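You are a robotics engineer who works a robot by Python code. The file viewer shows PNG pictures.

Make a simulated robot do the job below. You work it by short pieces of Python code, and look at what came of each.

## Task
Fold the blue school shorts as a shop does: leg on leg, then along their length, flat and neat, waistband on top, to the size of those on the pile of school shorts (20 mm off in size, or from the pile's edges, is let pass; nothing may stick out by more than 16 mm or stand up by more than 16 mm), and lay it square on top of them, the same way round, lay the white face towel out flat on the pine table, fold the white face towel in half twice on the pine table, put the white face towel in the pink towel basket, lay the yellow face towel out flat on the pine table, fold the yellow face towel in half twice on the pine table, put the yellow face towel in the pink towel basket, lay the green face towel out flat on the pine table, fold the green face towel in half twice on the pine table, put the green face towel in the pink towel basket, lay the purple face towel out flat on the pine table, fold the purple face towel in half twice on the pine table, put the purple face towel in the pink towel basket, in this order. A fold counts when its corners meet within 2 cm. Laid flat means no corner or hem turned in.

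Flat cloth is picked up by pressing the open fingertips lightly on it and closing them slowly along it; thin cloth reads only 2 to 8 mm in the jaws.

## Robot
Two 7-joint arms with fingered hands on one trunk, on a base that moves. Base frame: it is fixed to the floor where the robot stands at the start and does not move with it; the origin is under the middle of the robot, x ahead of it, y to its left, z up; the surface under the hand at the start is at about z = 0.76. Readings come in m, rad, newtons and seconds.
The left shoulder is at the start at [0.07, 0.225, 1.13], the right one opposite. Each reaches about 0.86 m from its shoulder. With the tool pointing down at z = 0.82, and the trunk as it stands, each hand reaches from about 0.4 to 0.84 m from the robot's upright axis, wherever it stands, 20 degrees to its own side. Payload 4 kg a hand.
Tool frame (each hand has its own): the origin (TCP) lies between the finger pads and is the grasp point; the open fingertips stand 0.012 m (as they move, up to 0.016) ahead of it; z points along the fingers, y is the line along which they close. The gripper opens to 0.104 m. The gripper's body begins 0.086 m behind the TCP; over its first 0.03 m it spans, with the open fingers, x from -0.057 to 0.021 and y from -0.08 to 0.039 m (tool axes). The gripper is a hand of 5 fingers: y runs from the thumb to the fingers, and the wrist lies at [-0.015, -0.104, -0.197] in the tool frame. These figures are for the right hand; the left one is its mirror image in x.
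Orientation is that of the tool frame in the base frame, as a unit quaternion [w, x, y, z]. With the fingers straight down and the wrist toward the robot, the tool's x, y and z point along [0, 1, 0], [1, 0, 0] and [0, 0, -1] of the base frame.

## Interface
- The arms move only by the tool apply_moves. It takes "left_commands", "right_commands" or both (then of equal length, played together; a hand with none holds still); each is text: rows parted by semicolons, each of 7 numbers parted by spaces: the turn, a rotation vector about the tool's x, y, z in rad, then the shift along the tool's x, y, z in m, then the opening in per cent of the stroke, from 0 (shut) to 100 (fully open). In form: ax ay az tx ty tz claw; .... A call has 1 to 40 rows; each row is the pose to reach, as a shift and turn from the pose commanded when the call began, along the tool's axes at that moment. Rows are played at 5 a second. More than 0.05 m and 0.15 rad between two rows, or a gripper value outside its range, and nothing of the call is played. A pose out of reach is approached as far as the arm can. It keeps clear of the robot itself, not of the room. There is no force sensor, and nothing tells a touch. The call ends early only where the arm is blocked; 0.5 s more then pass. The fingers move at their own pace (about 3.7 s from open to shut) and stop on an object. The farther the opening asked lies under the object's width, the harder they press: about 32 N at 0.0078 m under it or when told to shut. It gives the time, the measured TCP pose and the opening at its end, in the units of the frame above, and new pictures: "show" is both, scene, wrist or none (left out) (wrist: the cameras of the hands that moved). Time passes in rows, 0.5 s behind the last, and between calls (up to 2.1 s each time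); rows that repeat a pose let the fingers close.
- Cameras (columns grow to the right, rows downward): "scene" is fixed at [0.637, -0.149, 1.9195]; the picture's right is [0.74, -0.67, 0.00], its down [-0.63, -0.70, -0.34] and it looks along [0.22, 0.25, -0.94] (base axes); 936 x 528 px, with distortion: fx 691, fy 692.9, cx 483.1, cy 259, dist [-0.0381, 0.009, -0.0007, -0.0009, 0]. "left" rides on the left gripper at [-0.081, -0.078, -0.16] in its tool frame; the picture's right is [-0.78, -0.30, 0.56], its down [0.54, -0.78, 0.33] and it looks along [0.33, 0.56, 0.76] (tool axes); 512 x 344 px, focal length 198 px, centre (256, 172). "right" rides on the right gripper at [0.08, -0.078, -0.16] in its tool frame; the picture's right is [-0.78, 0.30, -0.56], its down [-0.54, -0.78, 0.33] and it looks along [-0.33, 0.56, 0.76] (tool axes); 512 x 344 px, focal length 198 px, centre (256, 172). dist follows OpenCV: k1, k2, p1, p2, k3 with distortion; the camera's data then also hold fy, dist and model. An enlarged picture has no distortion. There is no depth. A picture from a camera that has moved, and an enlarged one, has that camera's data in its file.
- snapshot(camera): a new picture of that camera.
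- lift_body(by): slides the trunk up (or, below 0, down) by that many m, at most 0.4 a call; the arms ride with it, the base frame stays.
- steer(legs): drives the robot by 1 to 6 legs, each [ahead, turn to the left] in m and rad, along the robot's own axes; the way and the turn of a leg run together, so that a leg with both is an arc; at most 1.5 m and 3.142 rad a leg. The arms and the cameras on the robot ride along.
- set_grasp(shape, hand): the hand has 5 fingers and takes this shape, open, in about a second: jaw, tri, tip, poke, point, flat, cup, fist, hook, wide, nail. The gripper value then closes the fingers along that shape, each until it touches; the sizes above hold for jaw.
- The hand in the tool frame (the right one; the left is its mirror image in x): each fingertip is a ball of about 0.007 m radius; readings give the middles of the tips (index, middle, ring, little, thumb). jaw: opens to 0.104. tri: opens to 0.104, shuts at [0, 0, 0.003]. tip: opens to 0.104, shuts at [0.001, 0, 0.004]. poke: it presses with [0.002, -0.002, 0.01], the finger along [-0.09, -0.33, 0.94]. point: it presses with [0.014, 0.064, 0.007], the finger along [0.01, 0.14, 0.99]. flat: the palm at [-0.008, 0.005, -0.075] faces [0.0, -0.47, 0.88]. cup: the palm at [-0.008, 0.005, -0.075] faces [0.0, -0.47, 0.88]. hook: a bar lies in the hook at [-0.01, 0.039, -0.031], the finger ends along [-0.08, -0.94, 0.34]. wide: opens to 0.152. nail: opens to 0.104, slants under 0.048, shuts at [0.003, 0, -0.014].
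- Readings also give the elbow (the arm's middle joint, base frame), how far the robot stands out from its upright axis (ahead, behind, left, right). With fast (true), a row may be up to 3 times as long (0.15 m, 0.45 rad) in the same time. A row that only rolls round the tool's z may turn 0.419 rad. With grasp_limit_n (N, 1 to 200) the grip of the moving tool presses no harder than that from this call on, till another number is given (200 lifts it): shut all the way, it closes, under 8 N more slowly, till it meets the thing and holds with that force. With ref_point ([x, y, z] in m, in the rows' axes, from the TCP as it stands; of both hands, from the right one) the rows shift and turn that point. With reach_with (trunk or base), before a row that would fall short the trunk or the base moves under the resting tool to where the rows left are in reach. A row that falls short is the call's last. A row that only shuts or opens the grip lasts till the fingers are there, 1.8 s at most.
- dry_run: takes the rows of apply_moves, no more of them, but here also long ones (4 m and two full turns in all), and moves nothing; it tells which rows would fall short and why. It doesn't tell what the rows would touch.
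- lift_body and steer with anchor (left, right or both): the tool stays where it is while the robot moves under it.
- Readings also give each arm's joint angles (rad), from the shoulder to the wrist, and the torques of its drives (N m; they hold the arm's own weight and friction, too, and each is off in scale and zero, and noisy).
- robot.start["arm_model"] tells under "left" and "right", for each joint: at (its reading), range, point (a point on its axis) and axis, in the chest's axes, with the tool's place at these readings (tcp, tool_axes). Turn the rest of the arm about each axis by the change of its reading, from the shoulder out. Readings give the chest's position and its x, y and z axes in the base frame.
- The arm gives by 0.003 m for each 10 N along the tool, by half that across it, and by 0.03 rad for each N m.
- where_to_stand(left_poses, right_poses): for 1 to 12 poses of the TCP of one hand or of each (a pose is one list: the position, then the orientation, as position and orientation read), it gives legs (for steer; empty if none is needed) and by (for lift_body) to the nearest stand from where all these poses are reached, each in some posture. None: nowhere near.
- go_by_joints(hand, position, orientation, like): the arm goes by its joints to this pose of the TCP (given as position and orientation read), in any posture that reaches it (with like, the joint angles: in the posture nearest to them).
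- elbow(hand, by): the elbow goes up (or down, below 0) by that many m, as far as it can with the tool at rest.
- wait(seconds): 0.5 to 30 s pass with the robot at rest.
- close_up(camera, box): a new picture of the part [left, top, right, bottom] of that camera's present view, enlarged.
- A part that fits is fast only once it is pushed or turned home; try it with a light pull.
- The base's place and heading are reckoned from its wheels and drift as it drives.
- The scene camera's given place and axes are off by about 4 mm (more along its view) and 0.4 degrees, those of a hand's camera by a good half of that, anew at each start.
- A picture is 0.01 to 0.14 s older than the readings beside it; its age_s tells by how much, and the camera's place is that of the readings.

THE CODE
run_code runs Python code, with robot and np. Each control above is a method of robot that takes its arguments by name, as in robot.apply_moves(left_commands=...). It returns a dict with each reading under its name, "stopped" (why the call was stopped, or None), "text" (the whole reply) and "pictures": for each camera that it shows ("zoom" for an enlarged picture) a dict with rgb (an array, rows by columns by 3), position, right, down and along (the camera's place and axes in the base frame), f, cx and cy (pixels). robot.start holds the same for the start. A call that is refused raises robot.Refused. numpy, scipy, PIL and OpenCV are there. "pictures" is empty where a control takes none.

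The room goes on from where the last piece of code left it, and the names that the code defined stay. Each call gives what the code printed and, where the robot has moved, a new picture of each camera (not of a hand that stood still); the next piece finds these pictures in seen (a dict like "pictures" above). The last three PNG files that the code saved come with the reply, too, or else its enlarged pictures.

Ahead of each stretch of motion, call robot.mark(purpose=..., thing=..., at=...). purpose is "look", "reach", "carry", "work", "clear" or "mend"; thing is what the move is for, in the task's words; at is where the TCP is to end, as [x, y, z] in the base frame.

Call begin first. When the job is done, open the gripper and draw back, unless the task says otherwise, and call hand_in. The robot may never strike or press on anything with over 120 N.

Request:
begin()

```text
The code runs in /workdir/runs/start0.
time_s: 0.0
left_position: [0.5442, 0.2435, 1.1201]
left_orientation: [0.001, 0.708, 0.706, 0.002]
left_finger_gap: 0.1036
left_shape: jaw
left_fingertips: [[-0.0062, 0.0577, 0.0028], [0.0113, 0.0586, 0.0043], [0.0281, 0.0604, 0.0006], [0.0431, 0.0573, -0.0194], [0.0, -0.0586, 0.0019]]
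left_joint angles: [1.361, 0.737, -0.635, 1.861, 1.035, -1.955, 0.719]
left_joint torques: [14.34, 1.42, 5.35, 1.42, -0.44, 0.57, 0.04]
left_elbow: [0.32, 0.438, 1.093]
right_position: [0.5883, -0.1796, 1.1066]
right_orientation: [0.0, 0.707, 0.707, 0.0]
right_finger_gap: 0.1036
right_shape: jaw
right_fingertips: [[0.0063, 0.0578, 0.0044], [-0.0105, 0.0596, 0.0046], [-0.0283, 0.0581, 0.0007], [-0.0431, 0.0564, -0.019], [-0.0001, -0.0588, 0.0021]]
right_joint angles: [1.531, 0.648, -0.955, 1.712, -2.084, 1.778, -2.3]
right_joint torques: [15.96, 0.49, 5.02, 1.47, -0.81, -0.52, -0.14]
right_elbow: [0.343, -0.411, 1.131]
trunk travel left (down, up): [-0.625, 0.315]
robot x, y, heading: [0.0039, 0.0029, 0.001]
stands out: [0.66, 0.27, 0.52, 0.49]
chest position: [0.0002, 0.0, 1.1299]
chest axes: [[1.0, 0.0, -0.0002], [0.0, 1.0, 0.0], [0.0002, 0.0, 1.0]]
at 0 s; pictures: scene, right, left
```

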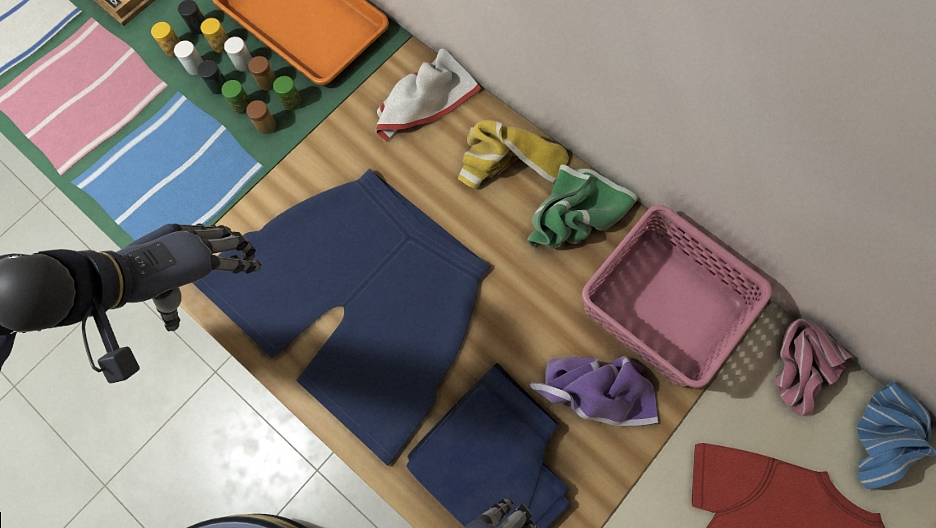

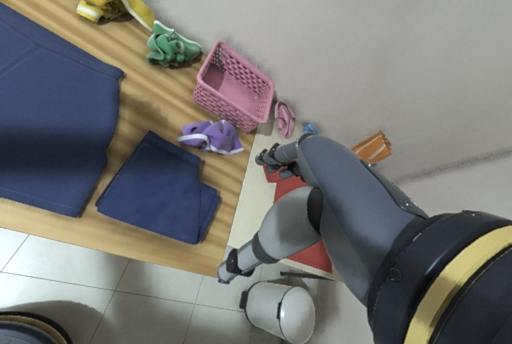

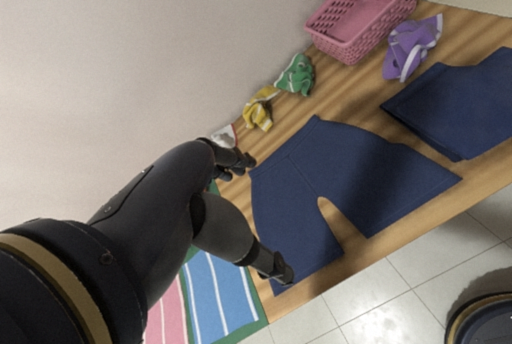

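```python
import numpy as np, cv2, json
from PIL import Image
print(robot.start.keys())
for k,v in robot.start['pictures'].items():
    print(k,{a:(b if a!='rgb' else b.shape) for a,b in v.items()})
print(robot.start['arm_model'])
print(robot.start['text'])
print([m for m in dir(robot) if not m.startswith('_')])
```

```text
dict_keys(['stopped', 'text', 'time_s', 'left_position', 'left_orientation', 'left_finger_gap', 'left_shape', 'left_fingertips', 'left_joint angles', 'left_joint torques', 'left_elbow', 'right_position', 'right_orientation', 'right_finger_gap', 'right_shape', 'right_fingertips', 'right_joint angles', 'right_joint torques', 'right_elbow', 'trunk travel left (down, up)', 'robot x, y, heading', 'stands out', 'chest position', 'chest axes', 'pictures', 'arm_model'])
scene {'position': array([ 0.637 , -0.149 ,  1.9195]), 'right': array([ 0.7445, -0.6676,  0.    ]), 'down': array([-0.6291, -0.7015, -0.335 ]), 'along': array([ 0.2237,  0.2494, -0.9422]), 'f': 691.0, 'cx': 483.1, 'cy': 259.0, 'fy': 692.9, 'dist': array([-0.0381,  0.009 , -0.0007, -0.0009,  0.    ]), 'model': 'radial', 'age_s': 0.047, 'rgb': (528, 936, 3)}
right {'position': array([ 0.5096, -0.099 ,  1.266 ]), 'right': array([ 0.2964, -0.7749,  0.5583]), 'down': array([-0.7761, -0.5361, -0.332 ]), 'along': array([ 0.5566, -0.3349, -0.7603]), 'f': 197.8, 'cx': 256.0, 'cy': 172.0, 'age_s': 0.04, 'rgb': (344, 512, 3)}
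left {'position': array([0.4655, 0.163 , 1.2786]), 'right': array([-0.2952, -0.7754, -0.5582]), 'down': array([-0.7744,  0.5364, -0.3354]), 'along': array([ 0.5596,  0.3333, -0.7589]), 'f': 197.8, 'cx': 256.0, 'cy': 172.0, 'age_s': 0.04, 'rgb': (344, 512, 3)}
{'left': {'at': [1.36118, 0.73635, -0.63513, 1.85982, 1.03428, -1.95547, 0.71925], 'range': [[-1.15192, 2.96706], [-0.40143, 2.56563], [-2.56563, 2.56563], [0.03491, 2.51327], [-2.86234, 2.86234], [-2.00713, 2.00713], [-3.00197, 3.00197]], 'point': [[0.0698, 0.155, 0.0001], [0.0698, 0.225, 0.0001], [0.1415, 0.2915, -0.0152], [0.3201, 0.4378, -0.0366], [0.3696, 0.3874, 0.0358], [0.4386, 0.2582, 0.1874], [0.4719, 0.2582, 0.1436]], 'axis': [[0.0, -1.0, 0.0], [0.2078, 0.0, 0.9782], [-0.7248, -0.6716, 0.154], [0.4055, -0.5964, -0.6927], [-0.3273, 0.6128, -0.7192], [-0.5263, -0.7504, -0.3998], [-0.6046, -0.0004, 0.7966]], 'slides': [False, False, False, False, False, False, False], 'tcp': [0.5437, 0.2434, -0.0095], 'tool_axes': [[0.002, 1.0, 0.0021], [1.0, -0.0021, 0.0034], [0.0034, 0.0021, -1.0]]}, 'right': {'at': [1.53065, 0.64699, -0.9547, 1.71287, -2.08427, 1.77762, -2.30017], 'range': [[-1.15192, 2.96706], [-0.40143, 2.56563], [-2.56563, 2.56563], [0.03491, 2.51327], [-2.86234, 2.86234], [-2.00713, 2.00713], [-3.00197, 3.00197]], 'point': [[0.0698, -0.155, 0.0001], [0.0698, -0.225, 0.0001], [0.1487, -0.2847, -0.0031], [0.3432, -0.4109, 0.0007], [0.3997, -0.3486, 0.0569], [0.4834, -0.1948, 0.1742], [0.5165, -0.1947, 0.1303]], 'axis': [[0.0, -1.0, 0.0], [-0.0399, 0.0, -0.9992], [0.7972, -0.6028, -0.0319], [-0.3155, -0.4611, 0.8294], [0.3966, 0.7299, 0.5567], [-0.5959, 0.666, -0.4487], [0.602, 0.0005, -0.7985]], 'slides': [False, False, False, False, False, False, False], 'tcp': [0.5878, -0.1797, -0.023], 'tool_axes': [[-0.0008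, 1.0, 0.0001], [1.0, 0.0008, 0.0002], [0.0002, 0.0001, -1.0]]}}
time_s: 0.0
left_position: [0.5442, 0.2435, 1.1201]
left_orientation: [0.001, 0.708, 0.706, 0.002]
left_finger_gap: 0.1036
left_shape: jaw
left_fingertips: [[-0.0062, 0.0577, 0.0028], [0.0113, 0.0586, 0.0043], [0.0281, 0.0604, 0.0006], [0.0431, 0.0573, -0.0194], [0.0, -0.0586, 0.0019]]
left_joint angles: [1.361, 0.737, -0.635, 1.861, 1.035, -1.955, 0.719]
left_joint torques: [14.34, 1.42, 5.35, 1.42, -0.44, 0.57, 0.04]
left_elbow: [0.32, 0.438, 1.093]
right_position: [0.5883, -0.1796, 1.1066]
right_orientation: [0.0, 0.707, 0.707, 0.0]
right_finger_gap: 0.1036
right_shape: jaw
right_fingertips: [[0.0063, 0.0578, 0.0044], [-0.0105, 0.0596, 0.0046], [-0.0283, 0.0581, 0.0007], [-0.0431, 0.0564, -0.019], [-0.0001, -0.0588, 0.0021]]
right_joint angles: [1.531, 0.648, -0.955, 1.712, -2.084, 1.778, -2.3]
right_joint torques: [15.96, 0.49, 5.02, 1.47, -0.81, -0.52, -0.14]
right_elbow: [0.343, -0.411, 1.131]
trunk travel left (down, up): [-0.625, 0.315]
robot x, y, heading: [0.0039, 0.0029, 0.001]
stands out: [0.66, 0.27, 0.52, 0.49]
chest position: [0.0002, 0.0, 1.1299]
chest axes: [[1.0, 0.0, -0.0002], [0.0, 1.0, 0.0], [0.0002, 0.0, 1.0]]
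['Refused', 'start']
at 0 s; pictures: none, as the robot has not moved
```

```python
lib = r'''
import numpy as np, cv2
from PIL import Image
from scipy.spatial.transform import Rotation as Rot
def project(pic, P):
    P=np.asarray(P,float); sh=P.shape[:-1]
    d=P.reshape(-1,3)-pic['position']
    z=d@pic['along']; x=d@pic['right']/z; y=d@pic['down']/z
    if pic.get('dist') is not None:
        k1,k2,p1,p2,k3=pic['dist']; r2=x*x+y*y
        rad=1+k1*r2+k2*r2**2+k3*r2**3
        x,y=x*rad+2*p1*x*y+p2*(r2+2*x*x), y*rad+p1*(r2+2*y*y)+2*p2*x*y
    u=pic['f']*x+pic['cx']; v=pic.get('fy',pic['f'])*y+pic['cy']
    u[z<=0.01]=-1e4
    return np.stack([u,v],-1).reshape(*sh,2)
def ray(pic,u,v):
    x=(u-pic['cx'])/pic['f']; y=(v-pic['cy'])/pic.get('fy',pic['f'])
    if pic.get('dist') is not None:
        K=np.eye(3)
        x,y=cv2.undistortPoints(np.array([[[x,y]]],float),K,np.array(pic['dist'],float))[0,0]
    d=pic['along']+x*pic['right']+y*pic['down']
    return d/np.linalg.norm(d)
def unproj(pic,u,v,z):
    d=ray(pic,u,v); t=(z-pic['position'][2])/d[2]
    return pic['position']+t*d
def triang(obs):
    A=np.zeros((3,3)); b=np.zeros(3)
    for pic,u,v in obs:
        d=ray(pic,u,v); M=np.eye(3)-np.outer(d,d); A+=M; b+=M@pic['position']
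    P=np.linalg.solve(A,b)
    res=[np.linalg.norm(np.cross(P-pic['position'],ray(pic,u,v))) for pic,u,v in obs]
    return P,res
def topdown(pic,x0,x1,y0,y1,z=0.76,s=1000,grid=0.05,gain=1.0,gamma=1.0,raw=False):
    # picture up = +x, picture left = +y
    H=int(round((x1-x0)*s)); W=int(round((y1-y0)*s))
    X=x1-(np.arange(H)+0.5)/s; Y=y1-(np.arange(W)+0.5)/s
    XX,YY=np.meshgrid(X,Y,indexing='ij')
    uv=project(pic,np.stack([XX,YY,np.full_like(XX,z)],-1)).astype(np.float32)
    im=cv2.remap(pic['rgb'],uv[...,0],uv[...,1],cv2.INTER_CUBIC)
    if raw: return im
    im=np.clip(255*(im/255.*gain)**gamma,0,255).astype(np.uint8).copy()
    if grid:
        ov=im.copy()
        for x in np.arange(np.ceil(x0/grid-1e-6)*grid,x1+1e-9,grid):
            r=int(round((x1-x)*s)); cv2.line(ov,(0,r),(W,r),(255,255,255),1)
        for y in np.arange(np.ceil(y0/grid-1e-6)*grid,y1+1e-9,grid):
            c=int(round((y1-y)*s)); cv2.line(ov,(c,0),(c,H),(255,255,255),1)
        im=cv2.addWeighted(ov,0.25,im,0.75,0)
        for x in np.arange(np.ceil(x0/grid-1e-6)*grid,x1+1e-9,grid):
            r=int(round((x1-x)*s)); cv2.putText(im,'%.2f'%x,(2,r-2),0,0.4,(0,255,255),1,cv2.LINE_AA)
        for y in np.arange(np.ceil(y0/grid-1e-6)*grid,y1+1e-9,grid):
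            c=int(round((y1-y)*s)); cv2.putText(im,'%.2f'%y,(c+2,12),0,0.4,(255,255,0),1,cv2.LINE_AA)
    return im
def save(im,name): Image.fromarray(im).save(name)
'''
open('lib.py','w').write(lib); exec(lib)
S0=robot.start['pictures']
save(topdown(S0['scene'],0.3,1.3,-0.55,0.75,s=900,gamma=0.8),'td.png')
```

```text
at 0 s; pictures: td.png
```

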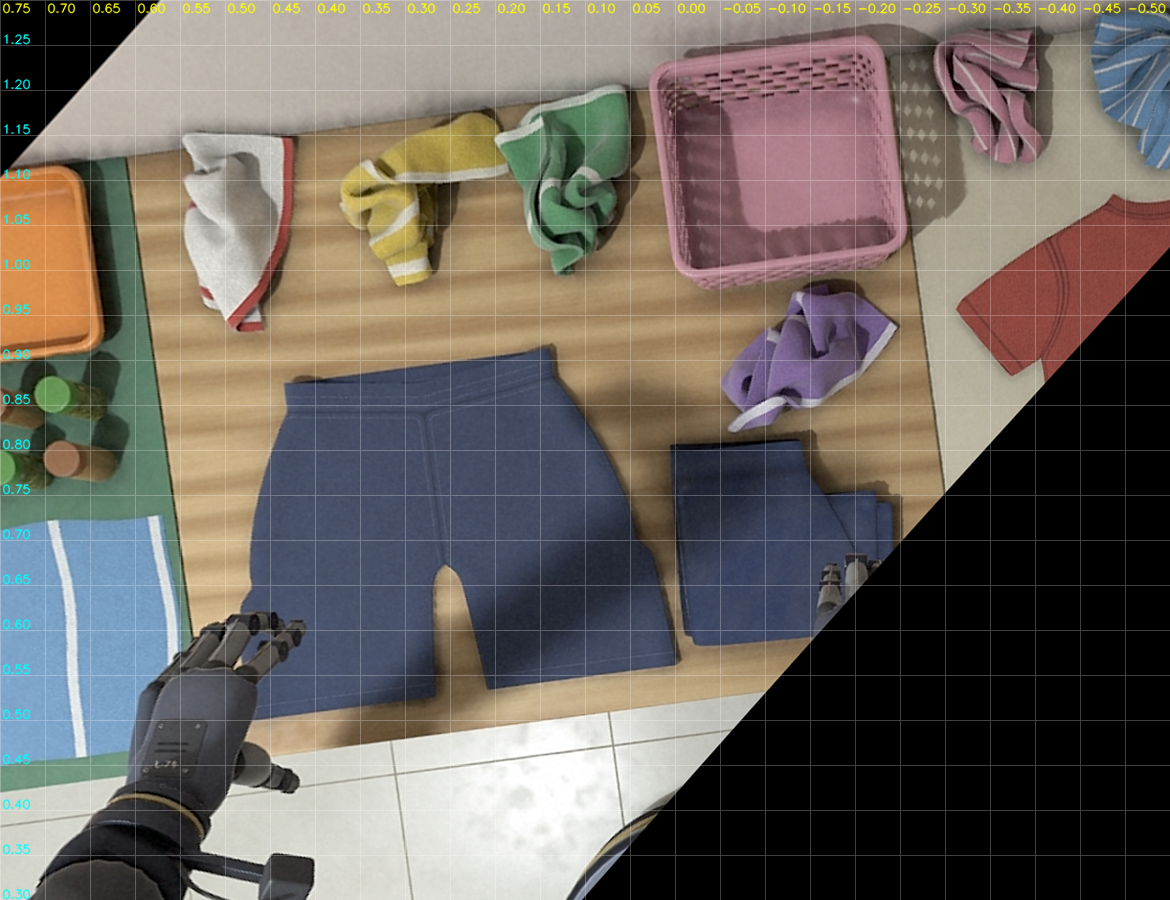

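```python
def zoom(cam,box):
    r=robot.close_up(camera=cam,box=[int(b) for b in box]); return r['pictures']['zoom']
def bright(im,gamma=0.6,gain=1.0): return np.clip(255*(im/255.*gain)**gamma,0,255).astype(np.uint8)
Zp=zoom('scene',[370,350,620,528]); print({a:(b if a!='rgb' else b.shape) for a,b in Zp.items()})
save(bright(Zp['rgb']),'a.png')
Zr=zoom('right',[80,115,240,255]); save(bright(Zr['rgb']),'b.png')
Zl=zoom('left',[370,30,512,175]); save(bright(Zl['rgb']),'c.png')
```

```text
{'position': array([ 0.637 , -0.149 ,  1.9195]), 'right': array([ 0.7445, -0.6676,  0.    ]), 'down': array([-0.6291, -0.7015, -0.335 ]), 'along': array([ 0.2237,  0.2494, -0.9422]), 'f': 2021.9, 'cx': 432.4, 'cy': -265.9, 'age_s': 0.047, 'rgb': (526, 936, 3)}
at 0 s; pictures: a.png, b.png, c.png
```

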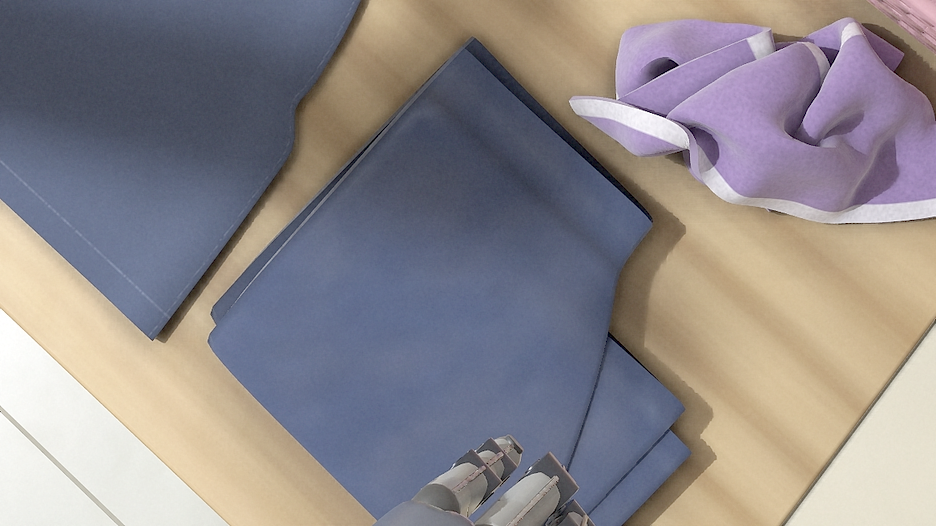

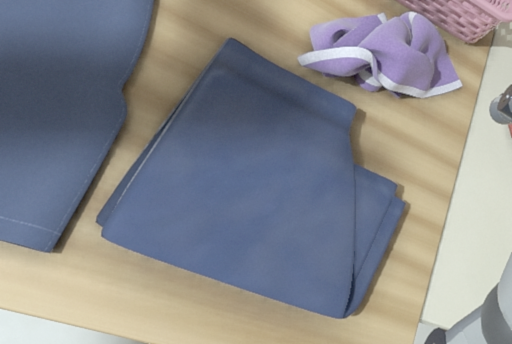

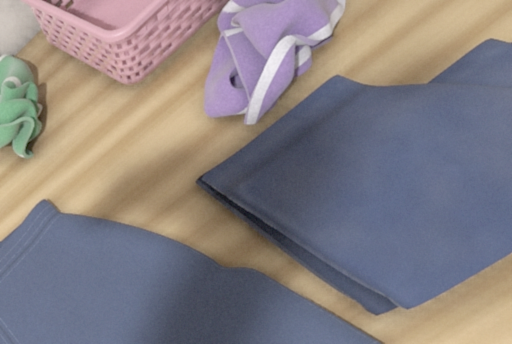

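```python
print('pile far-left top', triang([(Zp,470,47),(Zr,229,39),(Zl,198,180)]))
print('pile far-right top', triang([(Zp,652,220),(Zr,357,109),(Zl,338,75)]))
print('pile near-left top', triang([(Zp,208,342),(Zr,102,236),(Zl,408,308)]))
print('pile near-left low', triang([(Zp,211,313),(Zr,96,221),(Zl,377,315)]))
print('shorts hem right corner', triang([(Zp,153,339),(Zr,52,252)]))
print('pile leg corner', triang([(Zp,685,410),(Zr,398,186)]), triang([(Zp,690,455),(Zr,406,204)]))
print('purple tip', triang([(Zp,570,101),(Zr,298,59),(Zl,249,124)]))
Zs=zoom('scene',[170,150,520,480])
save(bright(Zs['rgb']),'a.png')
save(np.hstack([topdown(Zr,0.52,0.86,-0.3,0.05,z=0.775,s=1800,gamma=0.6),topdown(Zp,0.52,0.86,-0.3,0.05,z=0.775,s=1800,gamma=0.6)]),'b.png')
Zl2=zoom('left',[220,100,480,310]); save(bright(Zl2['rgb']),'c.png')
```

```text
pile far-left top (array([ 0.79431513, -0.00249185,  0.76557899]), [np.float64(0.005901991834073793), np.float64(0.004051404442709566), np.float64(0.00531588200725196)])
pile far-right top (array([ 0.80073827, -0.14559099,  0.77709071]), [np.float64(0.009523952812022698), np.float64(0.003972647594749531), np.float64(0.006846567040708653)])
pile near-left top (array([ 0.5766953 , -0.03008606,  0.78357498]), [np.float64(0.008768273215030462), np.float64(0.004321852413669082), np.float64(0.005055293335572192)])
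pile near-left low (array([ 0.58662334, -0.01779387,  0.76764668]), [np.float64(0.009094754711103997), np.float64(0.004031971822301849), np.float64(0.0058059281968142916)])
shorts hem right corner (array([0.55715039, 0.00705529, 0.68233559]), [np.float64(0.000366904255749319), np.float64(0.0003669042557493037)])
pile leg corner (array([ 0.75221713, -0.22832631,  0.75798518]), [np.float64(0.0043442570539056905), np.float64(0.004344257053905667)]) (array([ 0.73793367, -0.24638977,  0.75828789]), [np.float64(0.004171823703108449), np.float64(0.004171823703108506)])
purple tip (array([ 0.81218129, -0.06675916,  0.77752801]), [np.float64(0.008686986499350053), np.float64(0.003355689611745476), np.float64(0.00770437568192371)])
at 0 s; pictures: a.png, b.png, c.png
```

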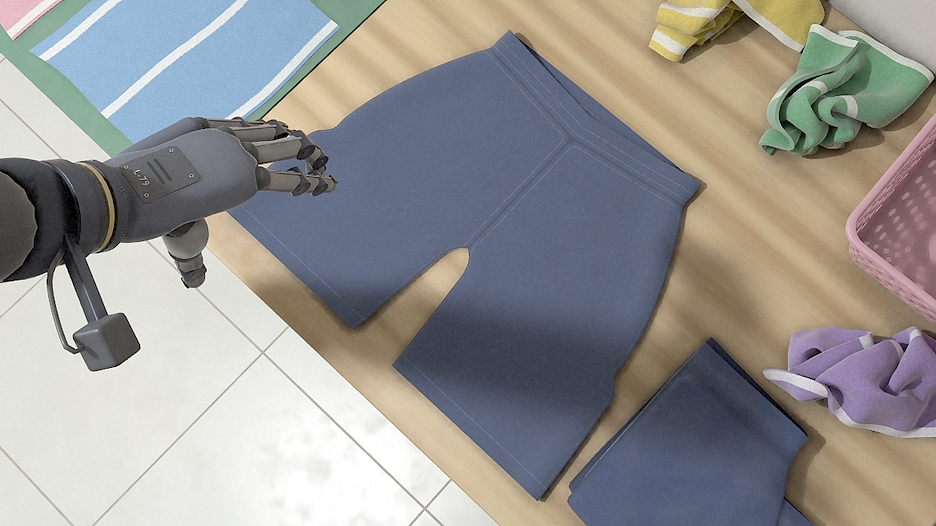

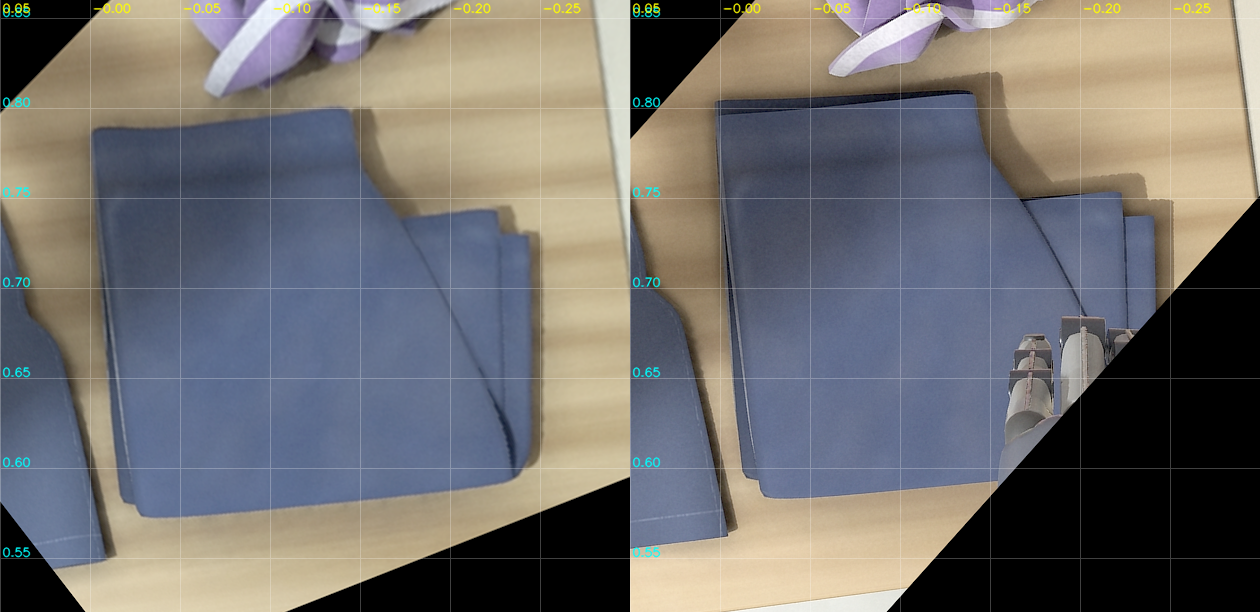

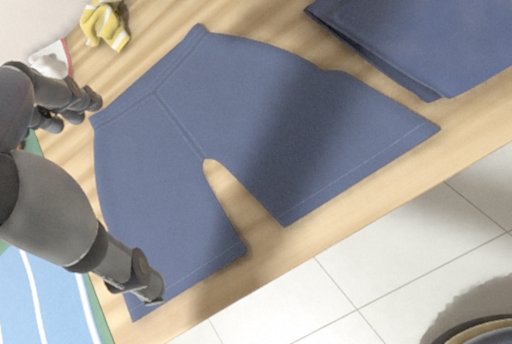

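```python
import os; print(os.cpu_count())
def mosaic(cam,boxes): return [zoom(cam,b) for b in boxes]
def td_multi(pics,x0,x1,y0,y1,z=0.76,s=1000):
    H=int(round((x1-x0)*s)); W=int(round((y1-y0)*s))
    X=x1-(np.arange(H)+0.5)/s; Y=y1-(np.arange(W)+0.5)/s
    XX,YY=np.meshgrid(X,Y,indexing='ij'); P=np.stack([XX,YY,np.full_like(XX,z)],-1)
    out=np.zeros((H,W,3),np.uint8)
    for p in pics:
        uv=project(p,P).astype(np.float32); h,w=p['rgb'].shape[:2]
        m=(uv[...,0]>1)&(uv[...,0]<w-2)&(uv[...,1]>1)&(uv[...,1]<h-2)
        im=cv2.remap(p['rgb'],uv[...,0],uv[...,1],cv2.INTER_CUBIC); out[m]=im[m]
    return out
Rz=mosaic('right',[[0,0,256,172],[0,150,256,322],[150,20,406,192],[150,160,406,332]])
Lz=mosaic('left',[[256,0,512,172],[256,130,512,302],[130,60,386,232],[130,172,386,344]])
a=td_multi([S0['right']]+Rz,0.3,1.3,-0.55,0.75,s=700); b=td_multi([S0['left']]+Lz,0.3,1.3,-0.55,0.75,s=700)
save(bright(a,0.8),'a.png'); save(bright(b,0.8),'b.png')
for z in (0.2,0.3,0.4): print(z,[unproj(S0['scene'],u,v,z).round(3) for u,v in [(190,526),(250,513),(308,526)]], [unproj(S0['right'],u,v,z).round(3) for u,v in [(15,311),(50,320),(72,342)]])
```

```text
2
0.2 [array([0.091, 0.271, 0.2  ]), array([0.214, 0.201, 0.2  ]), array([0.299, 0.087, 0.2  ])] [array([0.287, 0.049, 0.2  ]), array([ 0.287, -0.051,  0.2  ]), array([ 0.247, -0.15 ,  0.2  ])]
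0.3 [array([0.122, 0.247, 0.3  ]), array([0.238, 0.18 , 0.3  ]), array([0.319, 0.073, 0.3  ])] [array([0.308, 0.035, 0.3  ]), array([ 0.307, -0.056,  0.3  ]), array([ 0.271, -0.145,  0.3  ])]
0.4 [array([0.154, 0.222, 0.4  ]), array([0.263, 0.16 , 0.4  ]), array([0.338, 0.06 , 0.4  ])] [array([0.329, 0.021, 0.4  ]), array([ 0.328, -0.06 ,  0.4  ]), array([ 0.296, -0.14 ,  0.4  ])]
at 0 s; pictures: a.png, b.png
```

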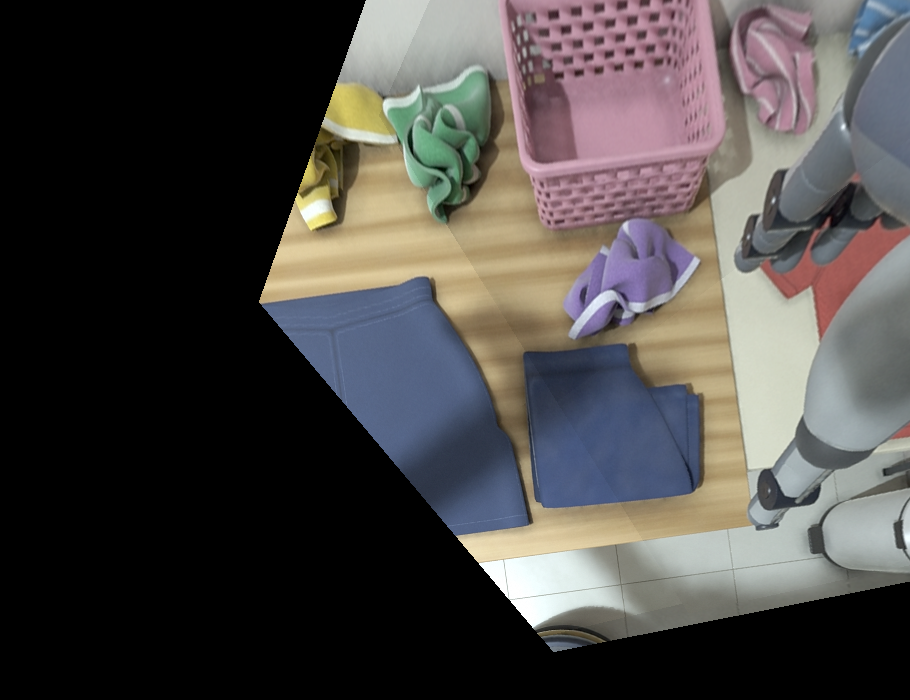

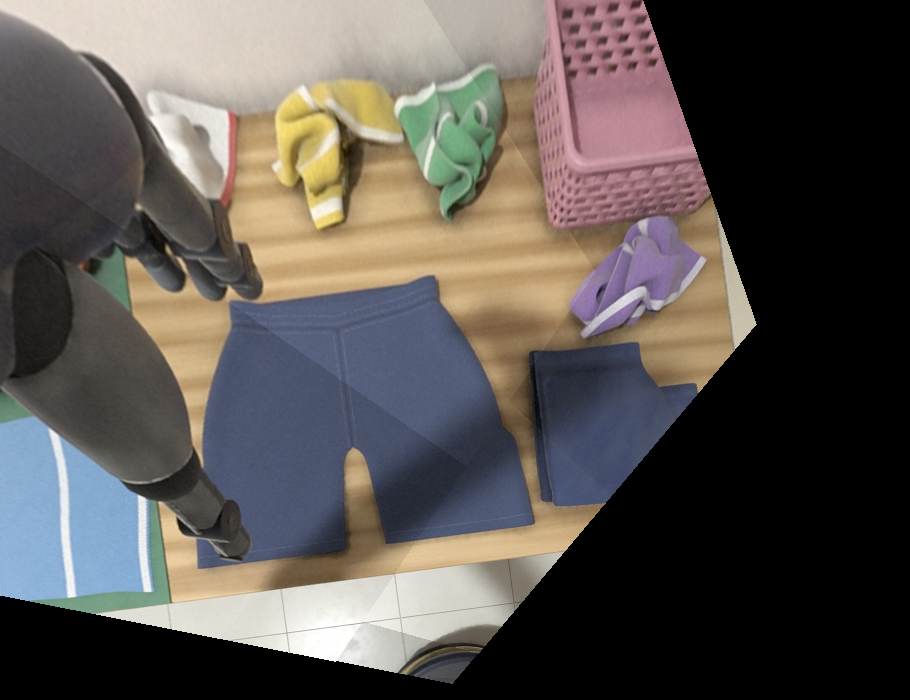

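```python
def zoom_at(cam,P,half,base=None):
    base=base or robot.snapshot(camera=cam)['pictures'][cam]
    u,v=project(base,np.array(P)); h,w=base['rgb'].shape[:2]
    hw=half; hh=half*h/w
    l=int(np.clip(u-hw,0,w-2*hw)); t=int(np.clip(v-hh,0,h-2*hh))
    return zoom(cam,[l,t,l+2*hw,t+2*hh])
pts={'hemRo':(0.556,-0.005,0.762),'hemRi':(0.528,0.207,0.762),'crotch':(0.666,0.25,0.762),'waistR':(0.908,0.135,0.765),'waistL':(0.868,0.428,0.765),'hemLi':(0.52,0.262,0.762),'notch':(0.69,0.035,0.762),'tshirt':(0.88,-0.375,0.762)}
rows=[]
ZZ={}
for n,P in pts.items():
    row=[]
    for cam in ('scene','left','right'):
        u,v=project(S0[cam],np.array(P)); h,w=S0[cam]['rgb'].shape[:2]
        if 3<u<w-3 and 3<v<h-3:
            z=zoom_at(cam,P,80 if cam=='scene' else 45,S0[cam]); ZZ[n,cam]=z
            im=topdown(z,P[0]-0.03,P[0]+0.03,P[1]-0.03,P[1]+0.03,z=P[2],s=2500,raw=True)
        else: im=np.zeros((150,150,3),np.uint8)
        im=bright(im,0.7).copy(); cv2.line(im,(75,0),(75,150),(255,0,0),1); cv2.line(im,(0,75),(150,75),(255,0,0),1)
        row.append(im)
    rows.append(np.vstack(row))
save(np.hstack(rows),'a.png')
fl=[topdown(S0[c],-0.1,0.9,-0.6,1.0,z=0.0,s=400,grid=0.1) for c in ('scene','left','right')]
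save(np.vstack(fl),'b.png')
```

```text
at 0 s; pictures: a.png, b.png
```

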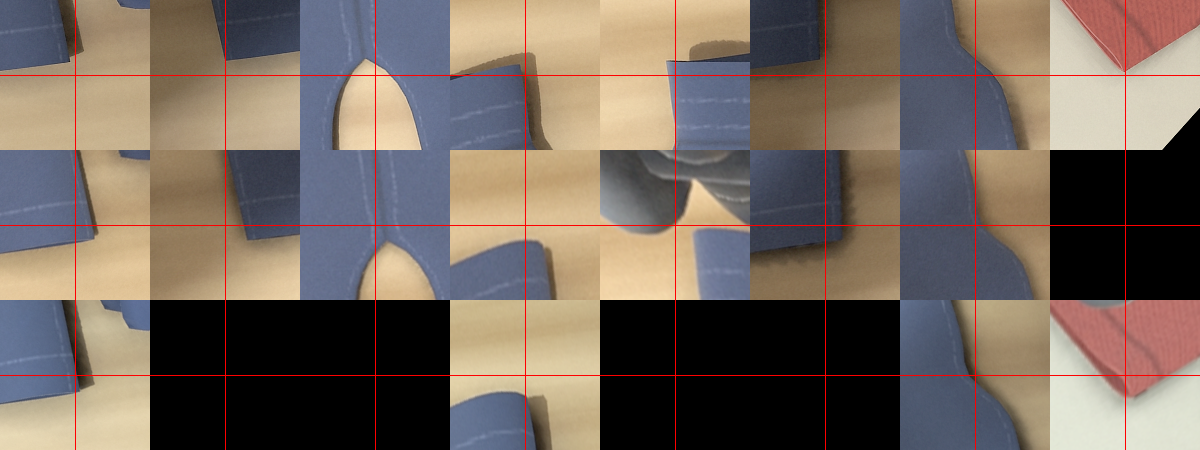

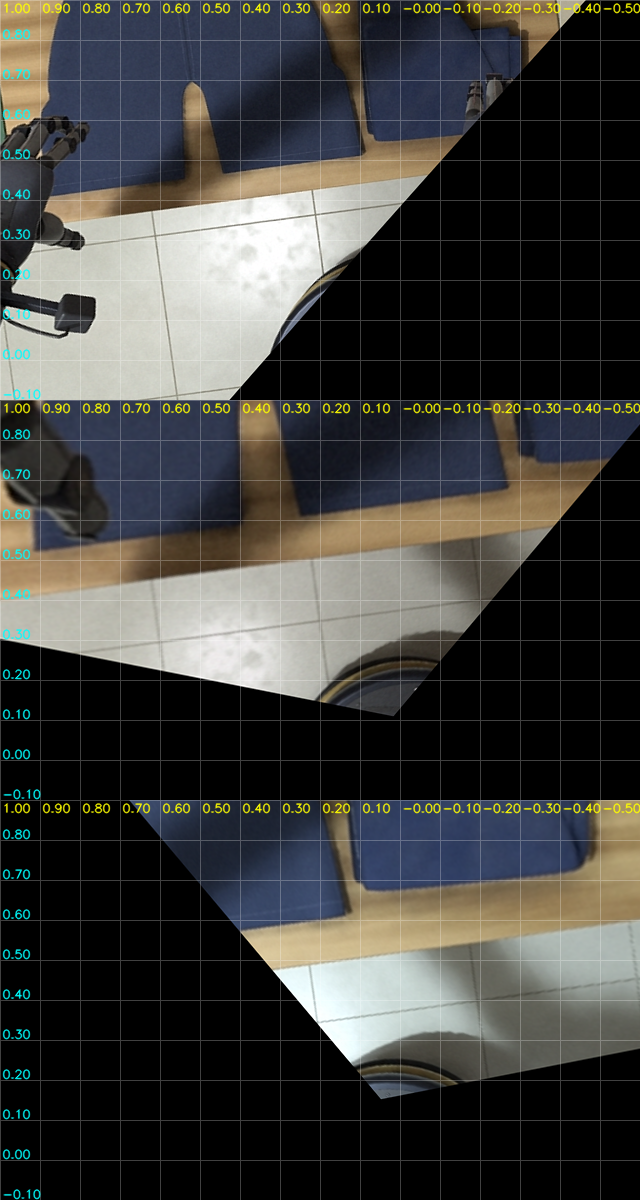

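```python
def patch2obs(z,P,c,r,s=2500,n=150):
    Q=np.array([P[0]+(n/2-r)/s,P[1]+(n/2-c)/s,P[2]]); return Q
picks={'hemRo':{'scene':(69,62),'left':(94,89),'right':(78,91)},'hemRi':{'scene':(76,60),'left':(97,90)},'crotch':{'scene':(65,58),'left':(87,90)},
'waistR':{'scene':(70,65),'left':(92,92),'right':(77,95)},'waistL':{'scene':(67,61),'left':(94,80)},'hemLi':{'scene':(70,59),'left':(93,90)},
'notch':{'scene':(58,45),'left':(80,76),'right':(66,72)},'tshirt':{'scene':(75,72),'right':(78,97)}}
fpts={'f1':(0.355,0.205,0.0),'f2':(0.305,0.60,0.0),'f3':(0.40,-0.195,0.0)}
rows=[]
for n,P in fpts.items():
    row=[]
    for cam in ('scene','left','right'):
        u,v=project(S0[cam],np.array(P)); h,w=S0[cam]['rgb'].shape[:2]
        if 3<u<w-3 and 3<v<h-3:
            z=zoom_at(cam,P,80 if cam=='scene' else 45,S0[cam]); ZZ[n,cam]=z
            im=topdown(z,P[0]-0.05,P[0]+0.05,P[1]-0.05,P[1]+0.05,z=P[2],s=2000,raw=True)
        else: im=np.zeros((200,200,3),np.uint8)
        row.append(im)
    rows.append(np.vstack(row))
save(np.hstack(rows),'a.png')
def q2R(q): return Rot.from_quat([q[1],q[2],q[3],q[0]]).as_matrix()
def R2q(R): x,y,z,w=Rot.from_matrix(R).as_quat(); return [float(w),float(x),float(y),float(z)]
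def tips(st,h): return np.array(st[h+'_position'])+np.array(st[h+'_fingertips'])@q2R(st[h+'_orientation']).T
z=zoom('scene',[120,200,360,340]); im=bright(z['rgb'],0.7).copy()
for p in tips(robot.start,'left'):
    u,v=project(z,p); cv2.circle(im,(int(u),int(v)),int(z['f']*0.007/0.85),(255,0,0),1)
save(im,'b.png')
```

```text
at 0 s; pictures: a.png, b.png
```

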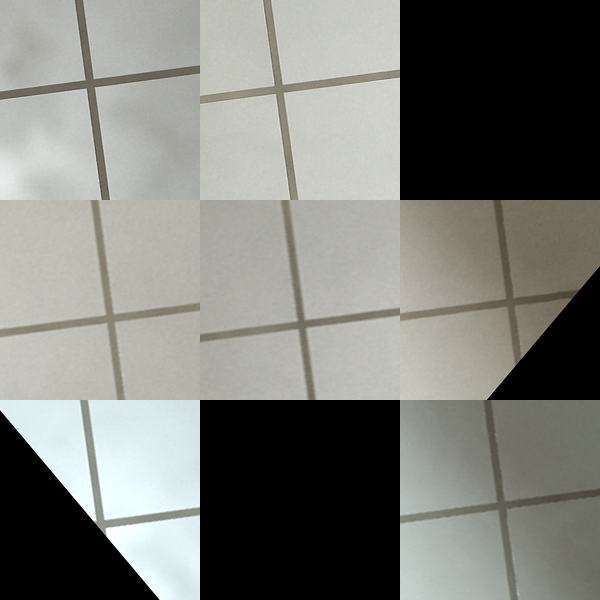

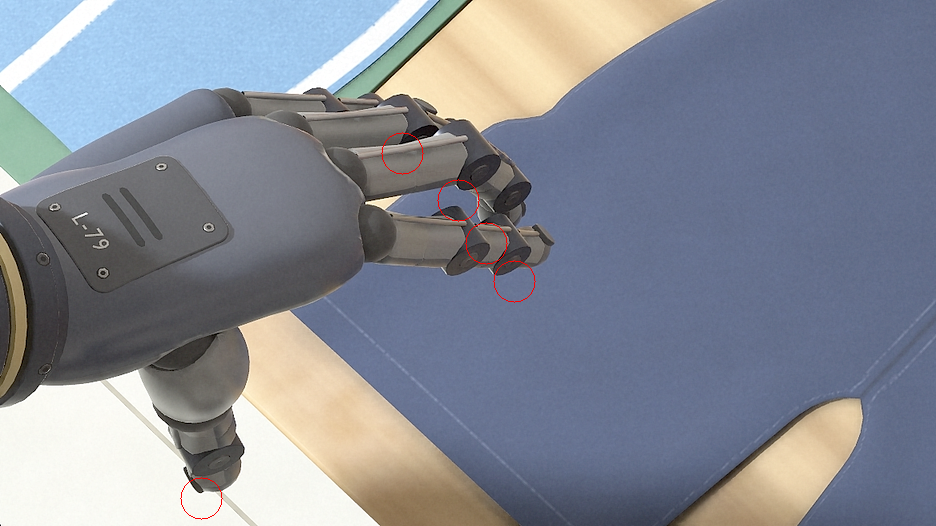

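```python
from scipy.optimize import least_squares
Ztip=z
OBS=[]  # (name, cam, pic, u, v, sigma_m)
for n,d in picks.items():
    for cam,(c,r) in d.items():
        Q=patch2obs(None,pts[n],c,r); u,v=project(ZZ[n,cam],Q); OBS.append((n,cam,ZZ[n,cam],u,v))
fp={'f1':{'scene':(90,83),'left':(110,318-200),'right':(101,524-400)},'f2':{'scene':(80,90),'left':(101,325-200)},'f3':{'left':(110,302-200),'right':(102,506-400)}}
for n,d in fp.items():
    for cam,(c,r) in d.items():
        Q=patch2obs(None,fpts[n],c,r,2000,200); u,v=project(ZZ[n,cam],Q); OBS.append((n,cam,ZZ[n,cam],u,v))
CAL={c:np.zeros(6) for c in ('scene','left','right')}
def fix(pic,cam,cal=None):
    c=(cal or CAL)[cam]; M=np.stack([pic['right'],pic['down'],pic['along']],1)
    M=Rot.from_matrix(M).as_matrix()
    M2=M@Rot.from_rotvec(c[:3]).as_matrix(); p=dict(pic)
    p['position']=pic['position']+M@c[3:]; p['right'],p['down'],p['along']=M2.T
    return p
names=list(pts)+list(fpts); P0=np.array([{**pts,**fpts}[n] for n in names])
TL=tips(robot.start,'left')
def resid(x):
    cal={'scene':x[0:6],'left':x[6:12],'right':x[12:18]}; P=x[18:].reshape(-1,3); r=[]
    for n,cam,pic,u,v in OBS:
        p=fix(pic,cam,cal); r+=list(np.cross(P[names.index(n)]-p['position'],ray(p,u,v))/0.0007)
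    p=fix(Ztip,'scene',cal)
    for Q,(u,v) in ((TL[4],(221,470)),(TL[0],(530,246))): r+=list(np.cross(Q-p['position'],ray(p,u,v))/0.002)
    for c,k in (('scene',1),('left',.6),('right',.6)): r+=list(cal[c][:3]/(0.006*k))+list(cal[c][3:]/(np.array([.003,.003,.006])*k))
    for i,n in enumerate(names):
        if n in fpts: r.append(P[i,2]/0.0005)
    zz=np.array([P[names.index(n),2] for n in ('hemRi','hemLi','hemRo','crotch','notch')]); r+=list((zz-zz.mean())/0.002)
    return np.array(r)
sol=least_squares(resid,np.r_[np.zeros(18),P0.ravel()],x_scale=0.001)
x=sol.x; CAL={'scene':x[0:6],'left':x[6:12],'right':x[12:18]}
np.set_printoptions(precision=4,suppress=True,linewidth=160)
print(CAL, sol.cost, np.abs(sol.fun).max())
for n,p in zip(names,x[18:].reshape(-1,3)): print(n,p)
```

```text
{'scene': array([-0.0071, -0.0052, -0.002 , -0.0007,  0.0035,  0.002 ]), 'left': array([-0.0025, -0.0003, -0.0008, -0.0021, -0.    ,  0.0006]), 'right': array([ 0.0008,  0.0022,  0.0007,  0.0001,  0.0011, -0.0002])} 7.376759820497151 1.189860513180315
hemRo [ 0.5498 -0.0084  0.7669]
hemRi [0.5219 0.2001 0.7651]
crotch [0.6595 0.2474 0.7647]
waistR [0.8975 0.1312 0.7691]
waistL [0.8565 0.4178 0.7773]
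hemLi [0.514  0.2567 0.7654]
notch [0.6896 0.0364 0.7653]
tshirt [ 0.8693 -0.3768  0.7651]
f1 [0.345  0.2024 0.    ]
f2 [ 0.2904  0.6018 -0.    ]
f3 [ 0.3987 -0.1979 -0.    ]
at 0 s; pictures: none, as the robot has not moved
```

```python
AM=robot.start['arm_model']
def fk(h,q,full=False):
    m=AM[h]; R=np.eye(3); t=np.zeros(3); P=[]; A=[]
    for i in range(7):
        p=R@np.array(m['point'][i])+t; a=R@np.array(m['axis'][i]); a=a/np.linalg.norm(a)
        P.append(p); A.append(a)
        Ri=Rot.from_rotvec(a*(q[i]-m['at'][i])).as_matrix()
        R=Ri@R; t=Ri@(t-p)+p
    tcp=R@np.array(m['tcp'])+t; Rt=R@Rot.from_matrix(np.array(m['tool_axes']).T).as_matrix()
    return (tcp,Rt,np.array(P),np.array(A)) if full else (tcp,Rt)
def ik(h,p,R,q0=None,it=80,margin=0.05):
    m=AM[h]; lo,hi=np.array(m['range']).T; q=np.array(q0 if q0 is not None else m['at'],float)
    for k in range(it):
        t,Rt,P,A=fk(h,q,True)
        e=np.r_[p-t,0.25*Rot.from_matrix(R@Rt.T).as_rotvec()]
        if np.linalg.norm(e)<3e-4: break
        J=np.vstack([np.cross(A,t-P).T,0.25*A.T])
        w=np.ones(7)
        for _ in range(3):
            Jw=J*w; dq=w*(Jw.T@np.linalg.solve(Jw@Jw.T+2e-4*np.eye(6),e))
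            bad=((q>=hi-margin-1e-6)&(dq>0))|((q<=lo+margin+1e-6)&(dq<0))
            if not bad.any(): break
            w[bad]=0
        dq*=min(1,0.25/max(1e-9,np.abs(dq).max())); q=np.clip(q+dq,lo+margin,hi-margin)
    return q,np.linalg.norm(e),P
D=np.pi/180
R0=np.array([[0,1,0],[1,0,0],[0,0,-1.]]).T
def Rz(a): return Rot.from_rotvec([0,0,a]).as_matrix()
def ori(yaw,pitch=0,roll=0):
    # yaw: direction thumb->fingers (deg); pitch>0: fingers point forward along that direction; roll>0: fingers point to the left of it
    return Rz(yaw*D)@Rot.from_rotvec([roll*D,0,0]).as_matrix()@Rot.from_rotvec([0,-pitch*D,0]).as_matrix()@R0
def ikw(h,p,R,stand,q0=None):
    x,y,hd,z=stand; Rb=Rz(hd*D)
    q,e,P=ik(h,Rb.T@(np.array(p)-[x,y,z]),Rb.T@R,q0)
    return q,e,P@Rb.T+[x,y,z]
print(ori(0,30)[:,2],ori(0,0,30)[:,2])
for h in ('left','right'):
    t,Rt,P,A=fk(h,AM[h]['at'],True); print(np.linalg.norm(P[3]-P[1]),np.linalg.norm(P[5]-P[3]),np.linalg.norm(P[6]-P[5]),np.linalg.norm(t-P[6]))
def SZ(box):
    return fix(zoom('scene',box),'scene')
def scene_map(x0,x1,y0,y1,z=0.762,s=1500,tiles=True):
    base=fix(robot.snapshot(camera='scene')['pictures']['scene'],'scene')
    uv=project(base,np.array([[x,y,z] for x in (x0,x1) for y in (y0,y1)]))
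    l,t=np.maximum(uv.min(0)-5,0); r,b=np.minimum(uv.max(0)+5,[936,528])
    w=r-l; h=b-t
    tw=max(156,936*600/s*1.0); th=tw*528/936
    nx=int(np.ceil(w/(tw-10))); ny=int(np.ceil(h/(th-10)))
    pics=[base]
    for i in range(nx):
        for j in range(ny):
            cx=l+w*(i+.5)/nx; cy=t+h*(j+.5)/ny
            L=np.clip(cx-tw/2,0,936-tw); T=np.clip(cy-th/2,0,528-th)
            pics.append(SZ([L,T,L+tw,T+th]))
    return td_multi(pics,x0,x1,y0,y1,z,s),pics
def grid(im,x0,x1,y0,y1,s,g=0.05,gamma=0.7):
    im=bright(im,gamma).copy(); H,W=im.shape[:2]; ov=im.copy()
    xs=np.arange(np.ceil(x0/g-1e-6)*g,x1+1e-9,g); ys=np.arange(np.ceil(y0/g-1e-6)*g,y1+1e-9,g)
    for x in xs: r=int(round((x1-x)*s)); cv2.line(ov,(0,r),(W,r),(255,255,255),1)
    for y in ys: c=int(round((y1-y)*s)); cv2.line(ov,(c,0),(c,H),(255,255,255),1)
    im=cv2.addWeighted(ov,0.25,im,0.75,0)
    for x in xs: cv2.putText(im,'%.2f'%x,(2,int(round((x1-x)*s))-2),0,0.4,(0,255,255),1,cv2.LINE_AA)
    for y in ys: cv2.putText(im,'%.2f'%y,(int(round((y1-y)*s))+2,12),0,0.4,(255,255,0),1,cv2.LINE_AA)
    return im
def smap(x0,x1,y0,y1,z=0.765,s=1500,name='m.png',gamma=0.7,g=0.05):
    im,pics=scene_map(x0,x1,y0,y1,z,s); globals()['LASTMAP']=(im,x0,x1,y0,y1,z,s,pics)
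    save(grid(im,x0,x1,y0,y1,s,g,gamma),name); print('map: x=%.3f-row/%d  y=%.3f-col/%d'%(x1,s,y1,s))
smap(0.45,0.95,-0.27,0.53,s=1500)
```

```text
[ 0.5    0.    -0.866] [ 0.     0.5   -0.866]
0.33057649644220016 0.31060330004686043 0.055021177740938995 0.1697465463566196
0.33061568323356955 0.310576077636382 0.054980269188136914 0.16973385048363218
map: x=0.950-row/1500  y=0.530-col/1500
at 0 s; pictures: m.png
```

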